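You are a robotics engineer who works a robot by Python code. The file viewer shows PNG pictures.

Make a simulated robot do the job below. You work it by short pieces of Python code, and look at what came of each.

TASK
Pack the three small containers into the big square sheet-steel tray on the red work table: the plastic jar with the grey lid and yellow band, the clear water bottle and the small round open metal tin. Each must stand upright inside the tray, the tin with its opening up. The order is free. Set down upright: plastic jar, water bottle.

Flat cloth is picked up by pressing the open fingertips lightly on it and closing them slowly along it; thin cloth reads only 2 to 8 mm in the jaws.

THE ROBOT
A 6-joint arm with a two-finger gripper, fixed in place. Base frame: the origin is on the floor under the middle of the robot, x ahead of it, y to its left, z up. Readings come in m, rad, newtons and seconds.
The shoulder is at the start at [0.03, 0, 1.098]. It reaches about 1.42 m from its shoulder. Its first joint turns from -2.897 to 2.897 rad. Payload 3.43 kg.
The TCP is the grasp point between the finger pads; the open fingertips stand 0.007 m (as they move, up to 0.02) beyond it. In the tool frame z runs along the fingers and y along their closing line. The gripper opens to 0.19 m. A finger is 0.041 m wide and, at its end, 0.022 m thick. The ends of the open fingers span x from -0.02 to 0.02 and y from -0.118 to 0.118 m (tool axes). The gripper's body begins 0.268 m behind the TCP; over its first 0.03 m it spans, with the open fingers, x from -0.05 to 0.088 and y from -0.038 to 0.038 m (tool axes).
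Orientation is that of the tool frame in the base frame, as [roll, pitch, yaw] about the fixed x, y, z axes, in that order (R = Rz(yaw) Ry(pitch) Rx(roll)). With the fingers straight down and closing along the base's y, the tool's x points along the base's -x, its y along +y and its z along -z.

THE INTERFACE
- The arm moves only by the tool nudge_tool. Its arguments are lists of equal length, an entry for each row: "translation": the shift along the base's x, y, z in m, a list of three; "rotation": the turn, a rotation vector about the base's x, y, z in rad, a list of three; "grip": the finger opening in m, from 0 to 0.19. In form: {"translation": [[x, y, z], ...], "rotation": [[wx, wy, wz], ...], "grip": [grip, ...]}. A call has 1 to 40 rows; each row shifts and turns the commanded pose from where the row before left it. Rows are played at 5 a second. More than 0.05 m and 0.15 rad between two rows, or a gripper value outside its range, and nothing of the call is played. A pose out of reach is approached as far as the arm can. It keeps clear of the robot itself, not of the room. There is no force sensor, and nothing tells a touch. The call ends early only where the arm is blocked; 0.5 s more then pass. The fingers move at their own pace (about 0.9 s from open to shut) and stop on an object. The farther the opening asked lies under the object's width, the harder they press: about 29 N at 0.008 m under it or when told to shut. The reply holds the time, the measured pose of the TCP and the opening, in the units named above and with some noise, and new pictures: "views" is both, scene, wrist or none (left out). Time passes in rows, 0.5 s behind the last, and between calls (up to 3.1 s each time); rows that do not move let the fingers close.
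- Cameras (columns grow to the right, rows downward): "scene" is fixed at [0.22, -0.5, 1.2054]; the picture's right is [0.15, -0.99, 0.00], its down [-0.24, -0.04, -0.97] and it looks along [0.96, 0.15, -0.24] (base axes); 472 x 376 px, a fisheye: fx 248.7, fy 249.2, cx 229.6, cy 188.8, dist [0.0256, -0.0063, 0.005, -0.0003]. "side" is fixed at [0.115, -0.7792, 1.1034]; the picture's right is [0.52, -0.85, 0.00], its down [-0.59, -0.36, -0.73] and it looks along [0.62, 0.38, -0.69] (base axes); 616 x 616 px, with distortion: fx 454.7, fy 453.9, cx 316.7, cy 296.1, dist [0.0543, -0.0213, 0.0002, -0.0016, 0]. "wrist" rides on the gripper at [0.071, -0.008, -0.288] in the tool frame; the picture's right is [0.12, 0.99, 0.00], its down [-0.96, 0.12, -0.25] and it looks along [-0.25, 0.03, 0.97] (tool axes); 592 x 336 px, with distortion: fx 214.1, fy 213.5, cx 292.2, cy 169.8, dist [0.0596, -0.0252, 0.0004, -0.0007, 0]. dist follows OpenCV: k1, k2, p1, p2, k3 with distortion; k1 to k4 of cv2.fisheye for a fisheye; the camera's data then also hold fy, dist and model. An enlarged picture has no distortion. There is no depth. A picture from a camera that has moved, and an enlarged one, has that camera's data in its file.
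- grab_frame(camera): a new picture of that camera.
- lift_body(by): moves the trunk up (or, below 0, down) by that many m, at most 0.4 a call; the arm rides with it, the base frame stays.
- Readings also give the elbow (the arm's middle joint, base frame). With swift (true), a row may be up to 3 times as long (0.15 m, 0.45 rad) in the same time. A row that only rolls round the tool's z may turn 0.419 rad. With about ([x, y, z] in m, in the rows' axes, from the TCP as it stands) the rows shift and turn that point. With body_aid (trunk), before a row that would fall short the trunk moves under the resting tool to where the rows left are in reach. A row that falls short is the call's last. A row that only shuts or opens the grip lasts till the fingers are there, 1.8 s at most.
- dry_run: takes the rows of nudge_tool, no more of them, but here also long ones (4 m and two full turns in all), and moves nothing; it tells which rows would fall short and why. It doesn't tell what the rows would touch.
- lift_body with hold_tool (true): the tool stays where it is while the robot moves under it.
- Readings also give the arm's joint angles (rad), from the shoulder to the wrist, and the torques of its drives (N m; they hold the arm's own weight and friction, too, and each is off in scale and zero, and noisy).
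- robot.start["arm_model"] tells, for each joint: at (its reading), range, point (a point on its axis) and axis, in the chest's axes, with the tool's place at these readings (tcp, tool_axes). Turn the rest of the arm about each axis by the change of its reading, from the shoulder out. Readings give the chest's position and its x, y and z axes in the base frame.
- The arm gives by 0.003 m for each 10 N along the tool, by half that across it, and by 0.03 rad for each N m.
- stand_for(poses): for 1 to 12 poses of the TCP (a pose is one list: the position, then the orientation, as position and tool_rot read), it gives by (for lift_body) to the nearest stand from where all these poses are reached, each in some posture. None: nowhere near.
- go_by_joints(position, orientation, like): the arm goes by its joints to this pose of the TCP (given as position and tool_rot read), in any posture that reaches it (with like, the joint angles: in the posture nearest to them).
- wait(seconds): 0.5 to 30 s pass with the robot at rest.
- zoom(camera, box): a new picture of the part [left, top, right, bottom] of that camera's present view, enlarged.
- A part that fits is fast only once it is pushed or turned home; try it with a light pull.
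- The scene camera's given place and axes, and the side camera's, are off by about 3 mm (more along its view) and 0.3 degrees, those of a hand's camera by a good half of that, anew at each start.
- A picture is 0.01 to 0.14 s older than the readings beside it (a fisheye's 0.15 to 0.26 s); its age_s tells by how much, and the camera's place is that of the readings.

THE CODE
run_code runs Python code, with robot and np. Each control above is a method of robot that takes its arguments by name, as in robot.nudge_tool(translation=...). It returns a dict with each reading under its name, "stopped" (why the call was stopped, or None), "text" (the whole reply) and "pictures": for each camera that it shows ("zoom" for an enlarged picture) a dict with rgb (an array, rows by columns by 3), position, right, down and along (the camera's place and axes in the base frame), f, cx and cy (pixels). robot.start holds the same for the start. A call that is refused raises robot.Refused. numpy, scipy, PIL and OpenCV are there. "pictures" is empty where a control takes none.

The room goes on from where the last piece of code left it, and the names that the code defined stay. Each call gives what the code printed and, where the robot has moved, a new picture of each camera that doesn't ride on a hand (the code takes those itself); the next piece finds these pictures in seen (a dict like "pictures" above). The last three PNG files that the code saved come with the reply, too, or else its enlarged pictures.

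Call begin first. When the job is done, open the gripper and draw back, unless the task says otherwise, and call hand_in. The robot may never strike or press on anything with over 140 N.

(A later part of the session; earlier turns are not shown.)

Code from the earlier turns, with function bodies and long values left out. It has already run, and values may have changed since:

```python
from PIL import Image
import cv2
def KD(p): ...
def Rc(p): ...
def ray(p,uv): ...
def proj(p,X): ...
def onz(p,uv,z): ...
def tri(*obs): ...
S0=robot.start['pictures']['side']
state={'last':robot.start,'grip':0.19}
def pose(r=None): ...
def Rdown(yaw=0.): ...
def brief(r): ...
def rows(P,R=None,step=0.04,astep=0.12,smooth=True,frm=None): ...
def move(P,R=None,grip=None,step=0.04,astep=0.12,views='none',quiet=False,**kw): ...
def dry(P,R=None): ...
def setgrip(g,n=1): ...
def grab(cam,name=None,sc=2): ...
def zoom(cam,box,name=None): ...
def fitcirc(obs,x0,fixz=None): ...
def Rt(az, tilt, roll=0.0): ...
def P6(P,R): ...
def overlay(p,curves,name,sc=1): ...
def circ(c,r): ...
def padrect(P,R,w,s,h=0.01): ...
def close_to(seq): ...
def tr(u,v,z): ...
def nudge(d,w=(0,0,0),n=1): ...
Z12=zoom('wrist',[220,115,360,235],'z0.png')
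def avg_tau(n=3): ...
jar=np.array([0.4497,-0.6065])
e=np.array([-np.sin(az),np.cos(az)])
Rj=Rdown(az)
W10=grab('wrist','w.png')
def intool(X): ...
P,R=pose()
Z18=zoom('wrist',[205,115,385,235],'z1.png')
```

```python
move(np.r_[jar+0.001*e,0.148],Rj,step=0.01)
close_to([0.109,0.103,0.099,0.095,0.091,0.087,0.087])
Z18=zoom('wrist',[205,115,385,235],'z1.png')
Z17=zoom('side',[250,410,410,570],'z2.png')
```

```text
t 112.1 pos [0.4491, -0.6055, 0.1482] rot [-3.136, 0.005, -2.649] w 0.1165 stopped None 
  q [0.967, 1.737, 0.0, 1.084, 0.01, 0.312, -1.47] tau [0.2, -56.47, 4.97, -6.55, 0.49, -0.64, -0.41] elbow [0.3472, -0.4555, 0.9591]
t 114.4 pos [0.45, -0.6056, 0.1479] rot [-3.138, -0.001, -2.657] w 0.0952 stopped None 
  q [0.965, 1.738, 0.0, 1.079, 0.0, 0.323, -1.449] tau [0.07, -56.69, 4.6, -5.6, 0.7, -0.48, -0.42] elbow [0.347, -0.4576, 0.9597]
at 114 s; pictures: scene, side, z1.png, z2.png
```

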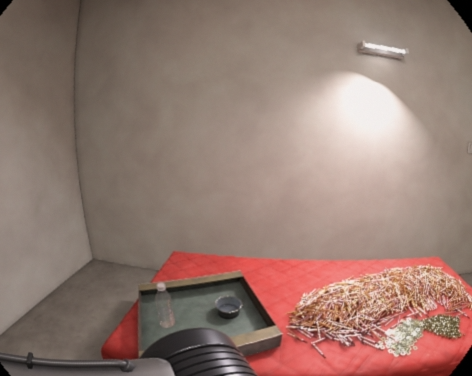

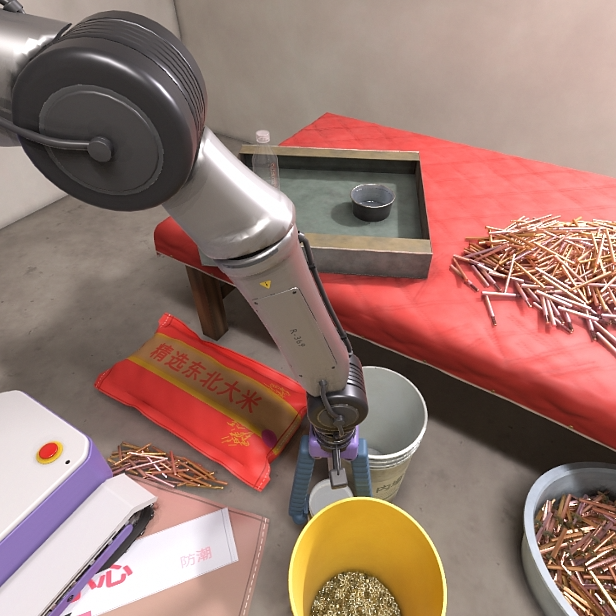

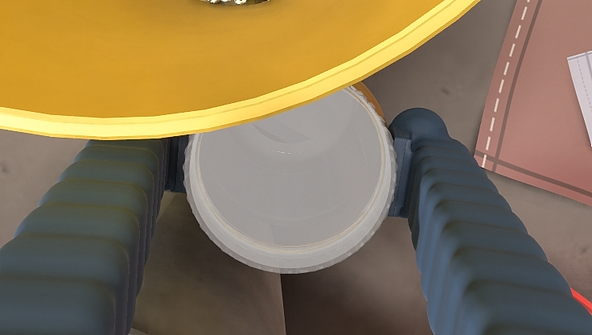

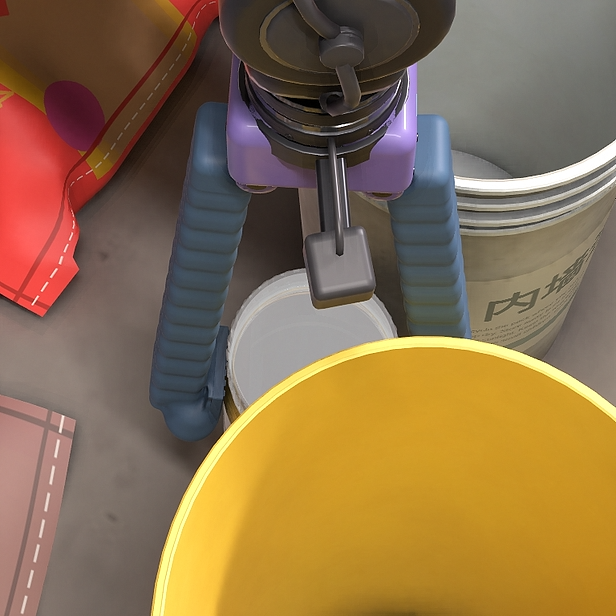

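```python
Pj,Rjg=pose()
move(np.r_[jar+0.003*e,0.168],Rj,step=0.006)
Z18b=zoom('wrist',[205,115,385,235],'z0.png')
move(np.r_[jar+0.11*e+[0.012,0.005],0.178],Rj,step=0.012)
Z18c=zoom('wrist',[205,115,385,235],'z1.png')
Z17=zoom('side',[200,400,380,580],'z2.png')
```

```text
t 116.1 pos [0.4447, -0.6037, 0.1684] rot [3.138, 0.004, -2.648] w 0.0952 stopped None 
  q [0.972, 1.698, 0.0, 1.133, 0.014, 0.312, -1.478] tau [0.83, -57.29, 5.01, -6.38, 0.61, -0.59, -0.27] elbow [0.3473, -0.4622, 0.9835]
t 118.8 pos [0.4119, -0.5047, 0.1784] rot [3.14, 0.004, -2.648] w 0.0952 stopped None 
  q [0.927, 1.625, 0.0, 1.468, 0.072, 0.051, -1.492] tau [-0.29, -54.27, 4.62, -3.75, 0.6, -0.5, -0.38] elbow [0.3689, -0.4547, 1.0219]
at 119 s; pictures: scene, side, z0.png, z1.png, z2.png
```

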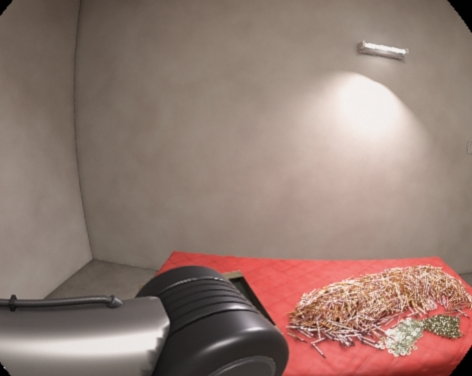

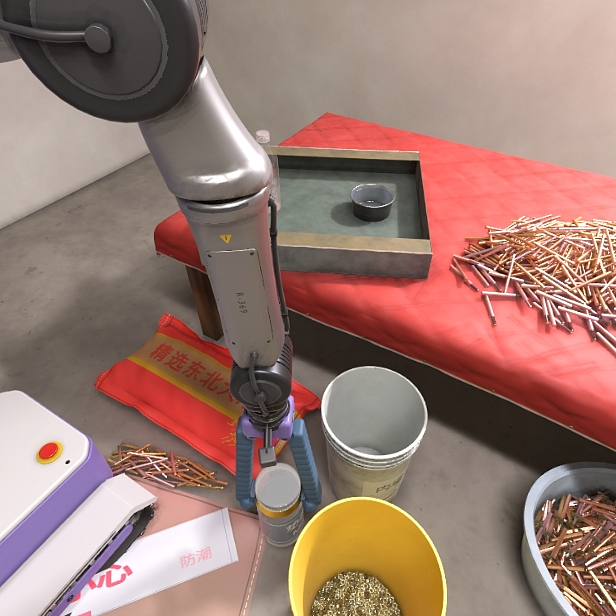

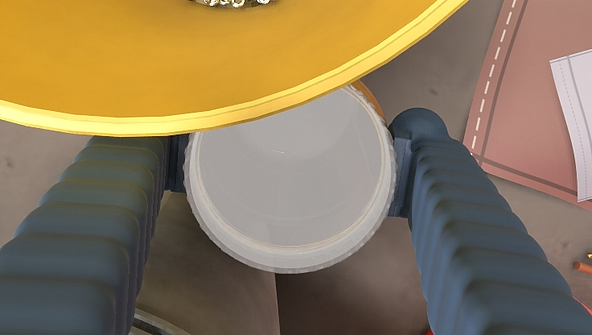

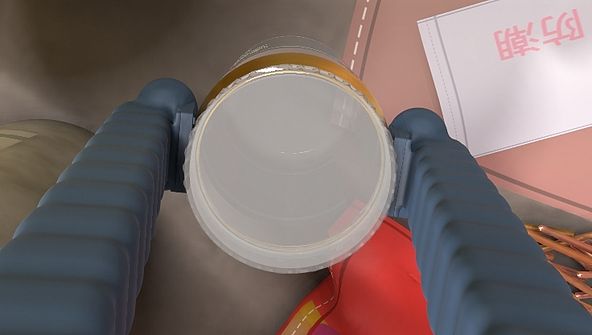

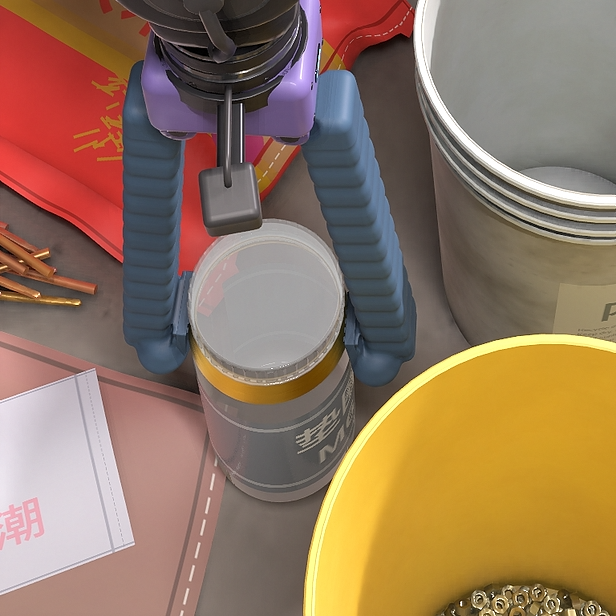

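```python
move([0.422,-0.505,0.50],Rj,step=0.025)
move([0.46,-0.50,0.74],Rdown(0.0),step=0.03)
Rj2=Rdown(-0.75)
dry(tr(.245,.15,.74),Rj2)
move(tr(.245,.15,.74),Rj2,step=0.028)
move(tr(.245,.15,.64),Rj2,step=0.018)
Z18d=zoom('wrist',[205,115,385,235],'z1.png')
Z14=zoom('side',[230,90,420,280],'z2.png')
W12=grab('wrist','w.png')
```

```text
t 122.3 pos [0.422, -0.5009, 0.501] rot [3.139, -0.001, -2.659] w 0.0952 stopped None 
  q [0.908, 1.065, 0.0, 1.908, -0.007, 0.173, -1.384] tau [-1.07, -50.49, 5.17, -4.95, 0.63, -0.71, -0.3] elbow [0.3503, -0.4095, 1.3351]
t 125.1 pos [0.4599, -0.5023, 0.7401] rot [-3.134, 0.001, -3.135] w 0.0952 stopped None 
  q [0.86, 0.702, 0.0, 1.909, -0.01, 0.524, -0.86] tau [-1.83, -45.06, 4.98, -8.25, 0.61, -0.66, -0.38] elbow [0.291, -0.3064, 1.5075]
every row is in reach
t 129.8 pos [0.8987, -0.2987, 0.7381] rot [3.133, 0.003, 2.386] w 0.0952 stopped None 
  q [0.335, 1.07, 0.0, 1.026, 0.009, 1.04, 0.415] tau [0.19, -62.57, 4.83, -12.82, 0.62, -0.67, -0.29] elbow [0.5211, -0.1694, 1.3315]
t 132.1 pos [0.8993, -0.3006, 0.6399] rot [-3.134, -0.005, 2.396] w 0.0952 stopped None 
  q [0.33, 1.185, 0.0, 1.005, -0.005, 0.956, 0.419] tau [0.62, -62.95, 4.42, -13.04, 0.55, -0.6, -0.42] elbow [0.5476, -0.1747, 1.2732]
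at 132 s; pictures: scene, side, z1.png, z2.png, w.png
```

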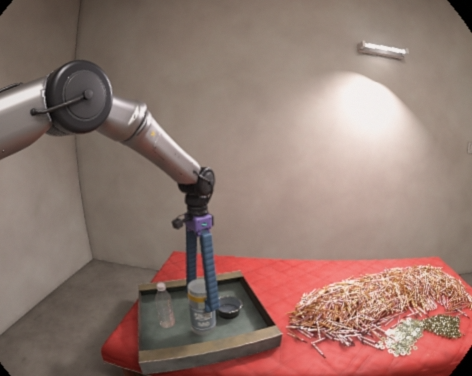

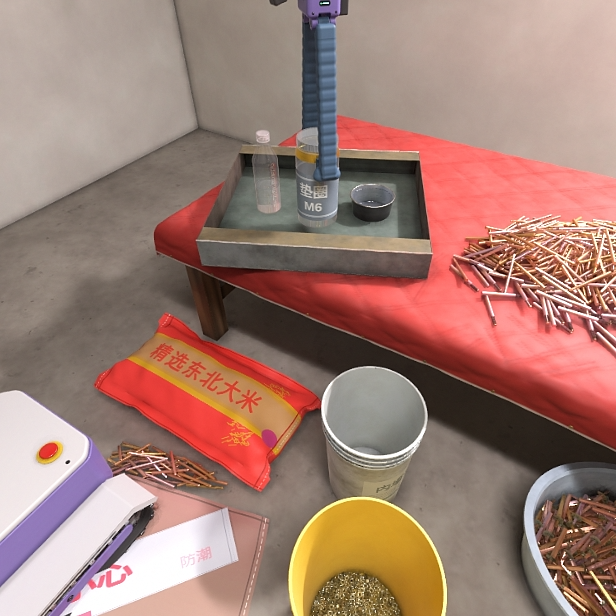

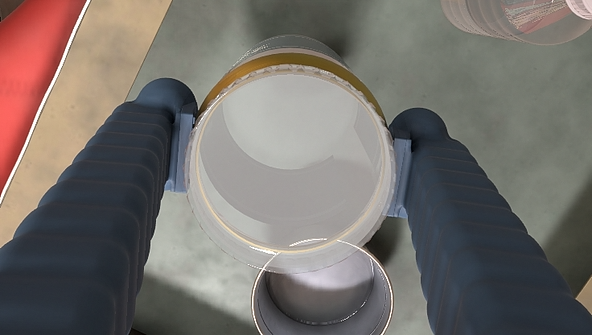

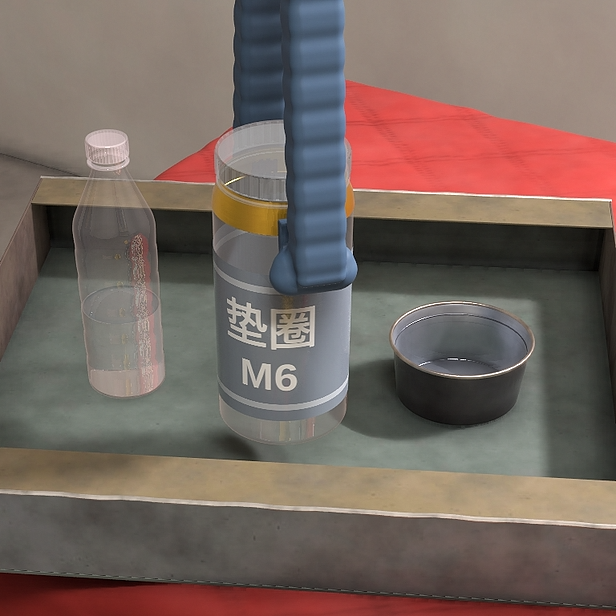

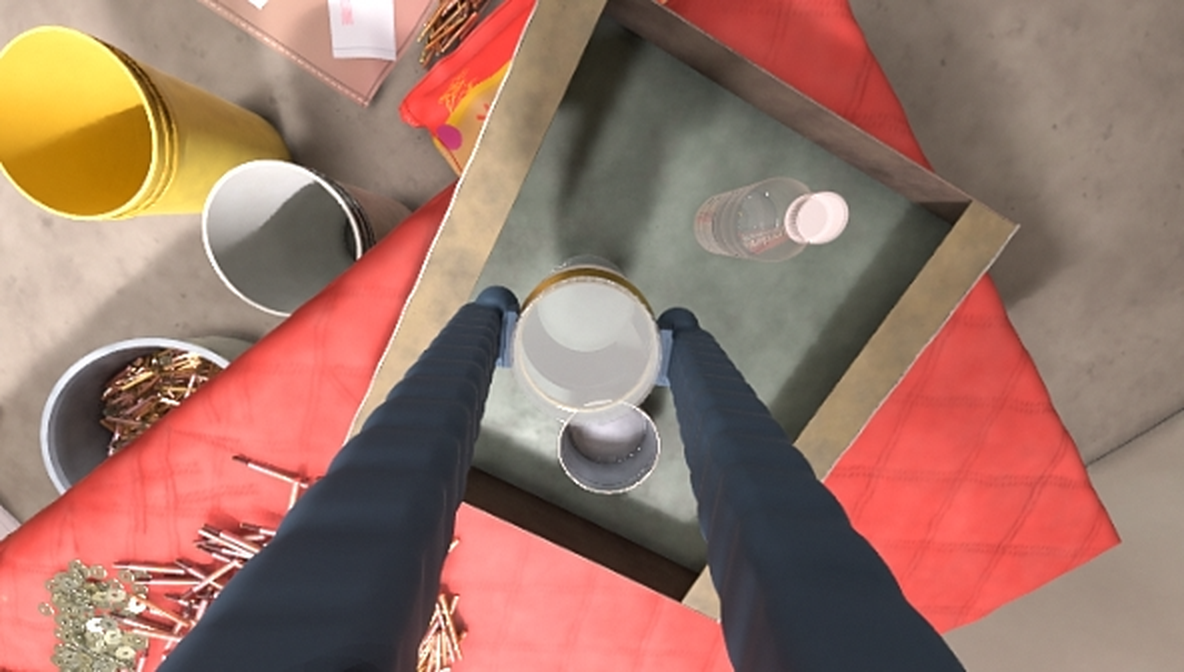

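```python
move(tr(.245,.155,.609),Rj2,step=0.008)
t0=avg_tau(4);print(t0)
for i in range(9):
    r=nudge([0,0,-0.0015])
    t=(avg_tau(2)*2+np.array(r['joint torques']))/3
    print('   d',t-t0)
    if (t-t0)[1]>2.0 and (t-t0)[3]>0.6: break
Z18e=zoom('wrist',[205,115,385,235],'z1.png')
Z14=zoom('side',[230,90,420,280],'z2.png')
```

```text
t 134.0 pos [0.9024, -0.2958, 0.6095] rot [-3.14, -0.001, 2.386] w 0.0952 stopped None 
  q [0.326, 1.22, 0.0, 1.0, 0.0, 0.922, 0.429] tau [0.47, -62.39, 4.41, -12.0, 0.65, -0.58, -0.34] elbow [0.5516, -0.1762, 1.2518]
[  0.3525 -63.095    5.155  -12.3425   0.6575  -0.4675  -0.295 ]
[0.9032, -0.2967, 0.6085] [-3.14, -0.001, 2.386] 0.0952 tau [0.11, -64.7, 4.96, -11.85, 0.64, -0.65, -0.4] None
   d [-0.2592 -1.0183 -0.6017  0.6258 -0.0408 -0.1225 -0.0517]
[0.9031, -0.2971, 0.6053] [-3.14, -0.001, 2.386] 0.0952 tau [-0.89, -64.3, 5.96, -12.84, 0.67, -0.44, -0.43] None
   d [-0.7858 -0.525   0.185  -0.5075 -0.0475 -0.0058 -0.0183]
[0.9037, -0.2963, 0.6037] [-3.14, -0.001, 2.386] 0.0952 tau [-0.23, -63.45, 5.04, -11.86, 0.63, -0.47, -0.26] None
   d [-0.3192 -0.675  -0.1617  0.1558 -0.0508 -0.0725  0.0583]
[0.9028, -0.2973, 0.6046] [-3.14, -0.001, 2.386] 0.0952 tau [-0.03, -64.32, 4.82, -11.95, 0.66, -0.46, -0.26] None
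   d [-0.3458 -0.2983 -0.545  -0.3308 -0.0008 -0.0158 -0.0683]
[0.9018, -0.2966, 0.604] [-3.14, 0.001, 2.386] 0.0952 tau [0.23, -64.01, 4.14, -11.44, 0.69, -0.57, -0.41] None
   d [-0.5725 -0.8183 -0.4217  0.2425  0.0192 -0.0258 -0.025 ]
[0.9029, -0.2972, 0.6014] [3.141, 0.001, 2.386] 0.0952 tau [-0.64, -61.28, 4.5, -11.37, 0.35, -0.36, -0.14] None
   d [ 0.1208  1.7217 -0.565   1.3392 -0.2242  0.0575  0.0583]
[0.9032, -0.2972, 0.6013] [-3.138, -0.001, 2.385] 0.0952 tau [0.2, -58.96, 5.2, -9.62, 0.54, -0.96, -0.24] None
   d [-0.5658  3.5917 -0.0783  1.9958 -0.2008 -0.5225 -0.0183]
at 147 s; pictures: scene, side, z1.png, z2.png
```

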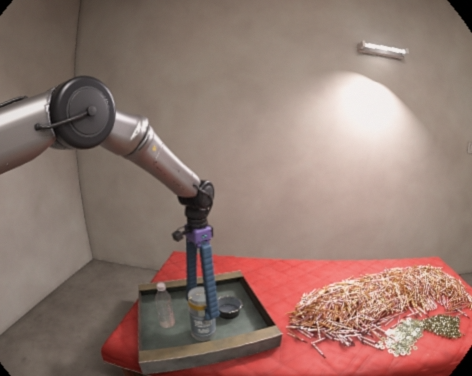

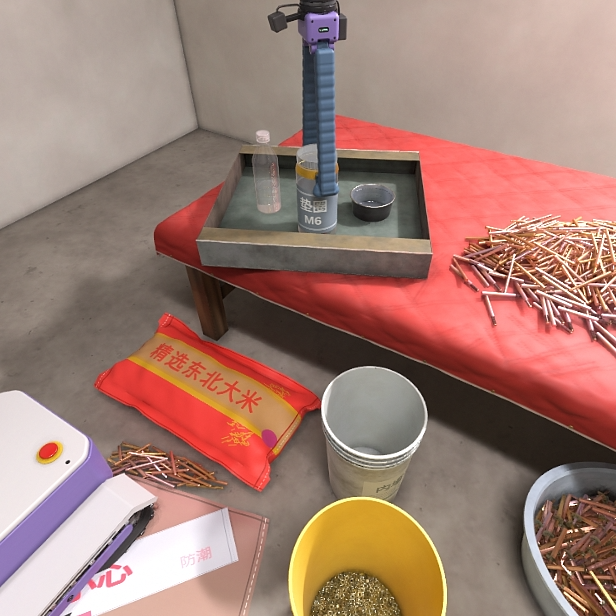

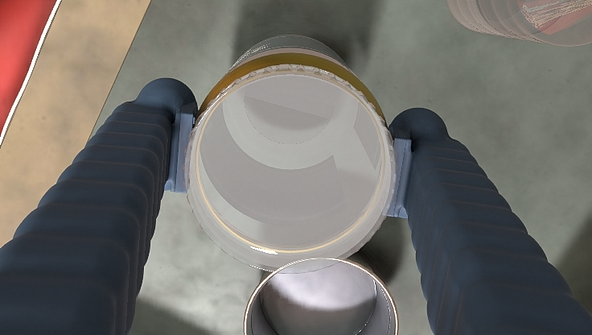

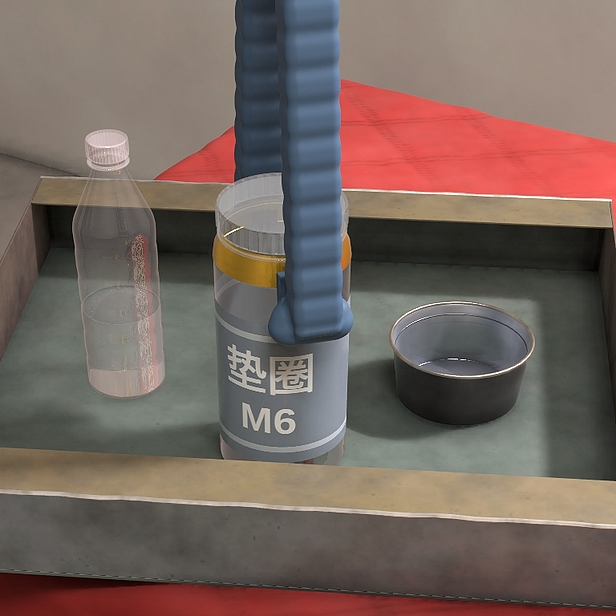

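```python
nudge([0,0,0.0008])
close_to([0.092,0.096,0.1,0.106,0.115,0.126,0.13,0.13])
P,R=pose()
move([P[0],P[1],0.75],Rj2,step=0.022)
move([0.80,-0.29,0.80],Rdown(-0.4),grip=0.19,step=0.03)
W13=grab('wrist','w.png')
move([0.60,-0.10,0.82],Rdown(0),step=0.035)
state['last']=robot.wait(seconds=3)
Z14=zoom('side',[185,95,445,290],'z2.png')
Z15=zoom('scene',[125,255,295,376],'z3.png')
S1=grab('side')
d=np.abs(cv2.GaussianBlur(S1['rgb'],(5,5),0).astype(int)-cv2.GaussianBlur(S0['rgb'],(5,5),0)).max(2)
dimg=np.clip(d*4,0,255).astype(np.uint8)
```

```text
[0.903, -0.2971, 0.6013] [-3.14, 0.001, 2.386] 0.0952 tau [0.09, -59.65, 4.25, -12.24, 0.49, -0.67, -0.27] None
t 149.8 pos [0.9029, -0.2968, 0.6004] rot [3.14, 0.001, 2.387] w 0.1304 stopped None 
  q [0.328, 1.23, 0.0, 0.998, 0.002, 0.909, 0.426] tau [-0.38, -62.8, 5.66, -11.47, 0.73, -0.73, -0.3] elbow [0.5543, -0.1785, 1.2467]
t 152.2 pos [0.9045, -0.2967, 0.7497] rot [-3.139, 0.0, 2.396] w 0.1304 stopped None 
  q [0.326, 1.072, 0.0, 0.99, -0.003, 1.08, 0.422] tau [1.37, -60.73, 4.62, -12.2, 0.63, -0.46, -0.29] elbow [0.5235, -0.1688, 1.3305]
t 154.0 pos [0.8008, -0.2907, 0.7991] rot [-3.139, 0.005, 2.735] w 0.1899 stopped None 
  q [0.361, 0.838, 0.0, 1.396, -0.002, 0.902, 0.044] tau [-0.32, -55.59, 5.52, -13.1, 0.8, -0.52, -0.28] elbow [0.4566, -0.1599, 1.447]
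t 156.6 pos [0.5973, -0.0973, 0.8195] rot [3.138, -0.006, 3.141] w 0.1899 stopped None 
  q [0.171, 0.496, 0.0, 2.087, 0.005, 0.562, -0.176] tau [-0.72, -36.67, 5.21, -9.57, 0.58, -0.65, -0.4] elbow [0.3354, -0.0513, 1.5762]
at 160 s; pictures: scene, side, w.png, z2.png, z3.png
```

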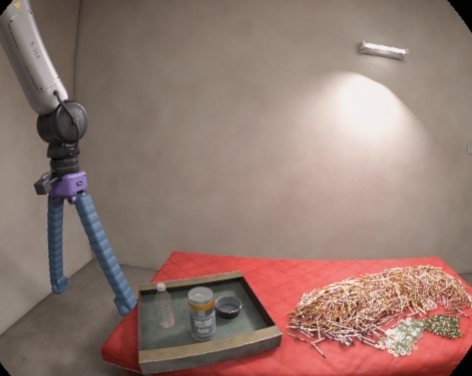

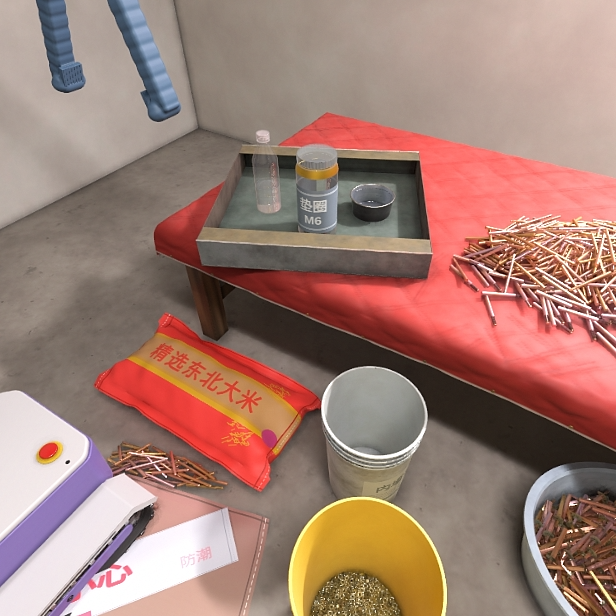

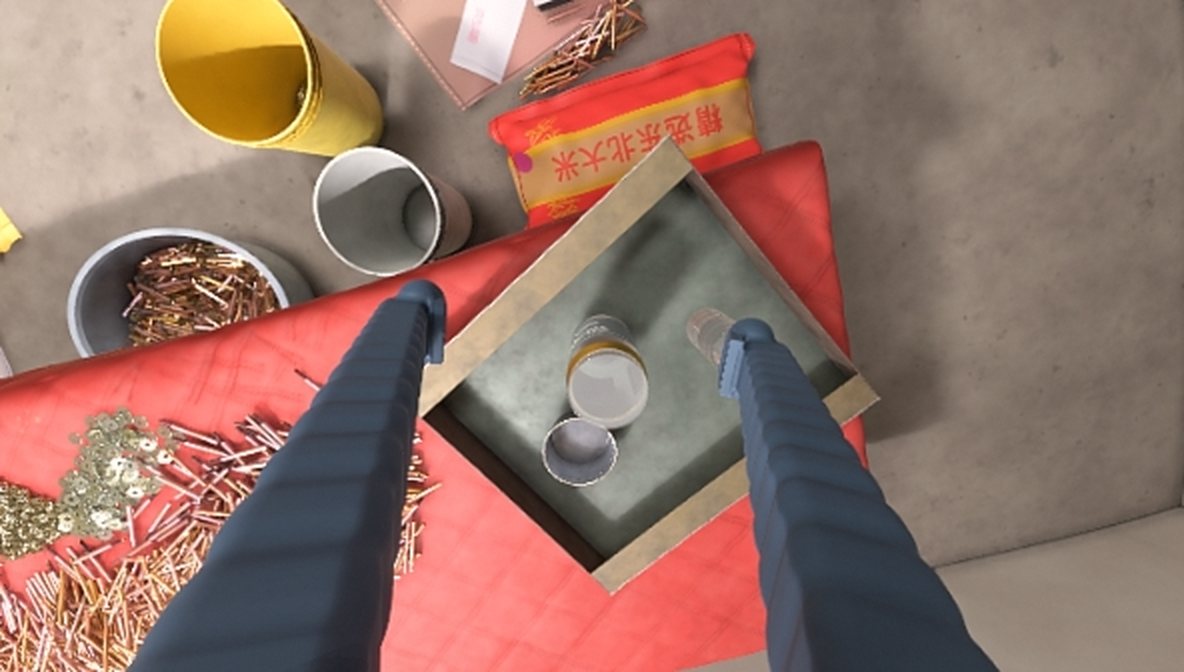

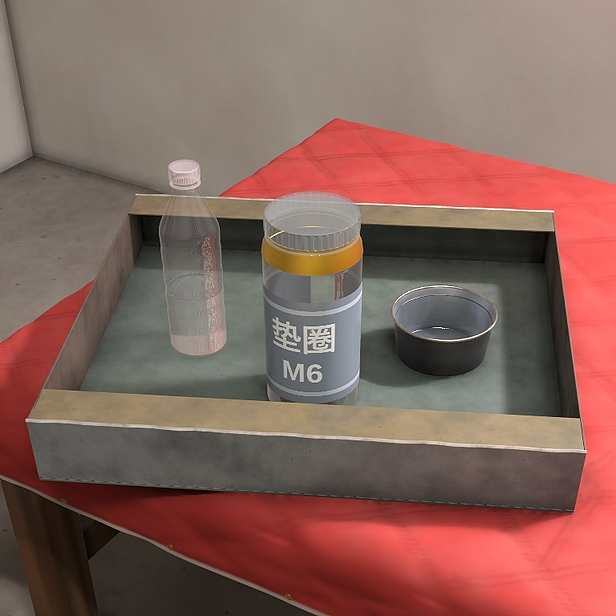

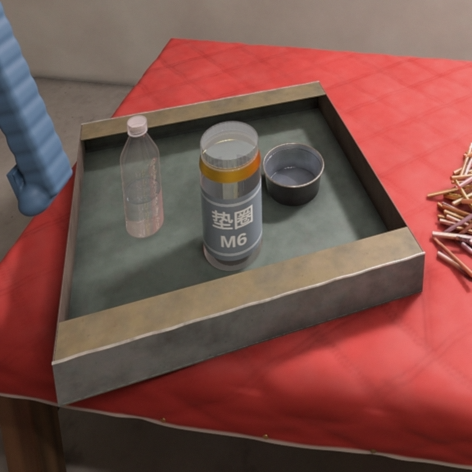

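```python
Image.fromarray(np.hstack([S1['rgb'],np.dstack([dimg]*3)])).save('d.png')
brief(state['last'])
```

```text
t 159.6 pos [0.5973, -0.0975, 0.8195] rot [3.136, -0.007, 3.141] w 0.1899 stopped None 
  q [0.173, 0.497, 0.0, 2.084, 0.009, 0.567, -0.182] tau [-0.91, -37.38, 5.53, -8.54, 0.6, -0.71, -0.29] elbow [0.3342, -0.0539, 1.5761]
at 160 s; pictures: d.png
```

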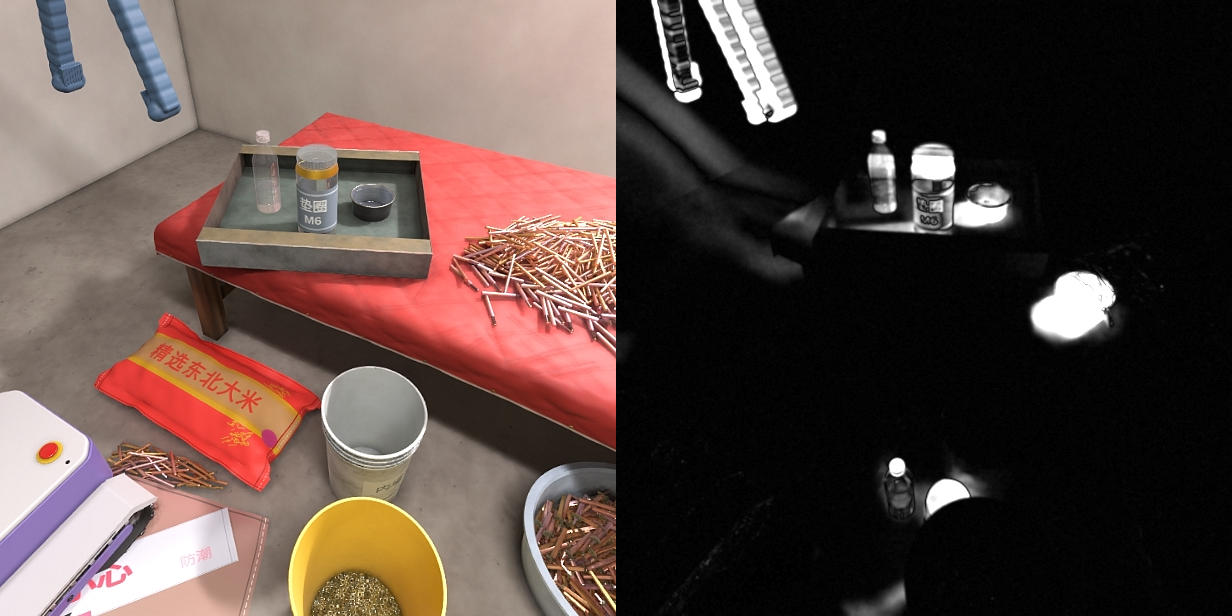

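Request:
hand_in()

```text
Handed in.
```

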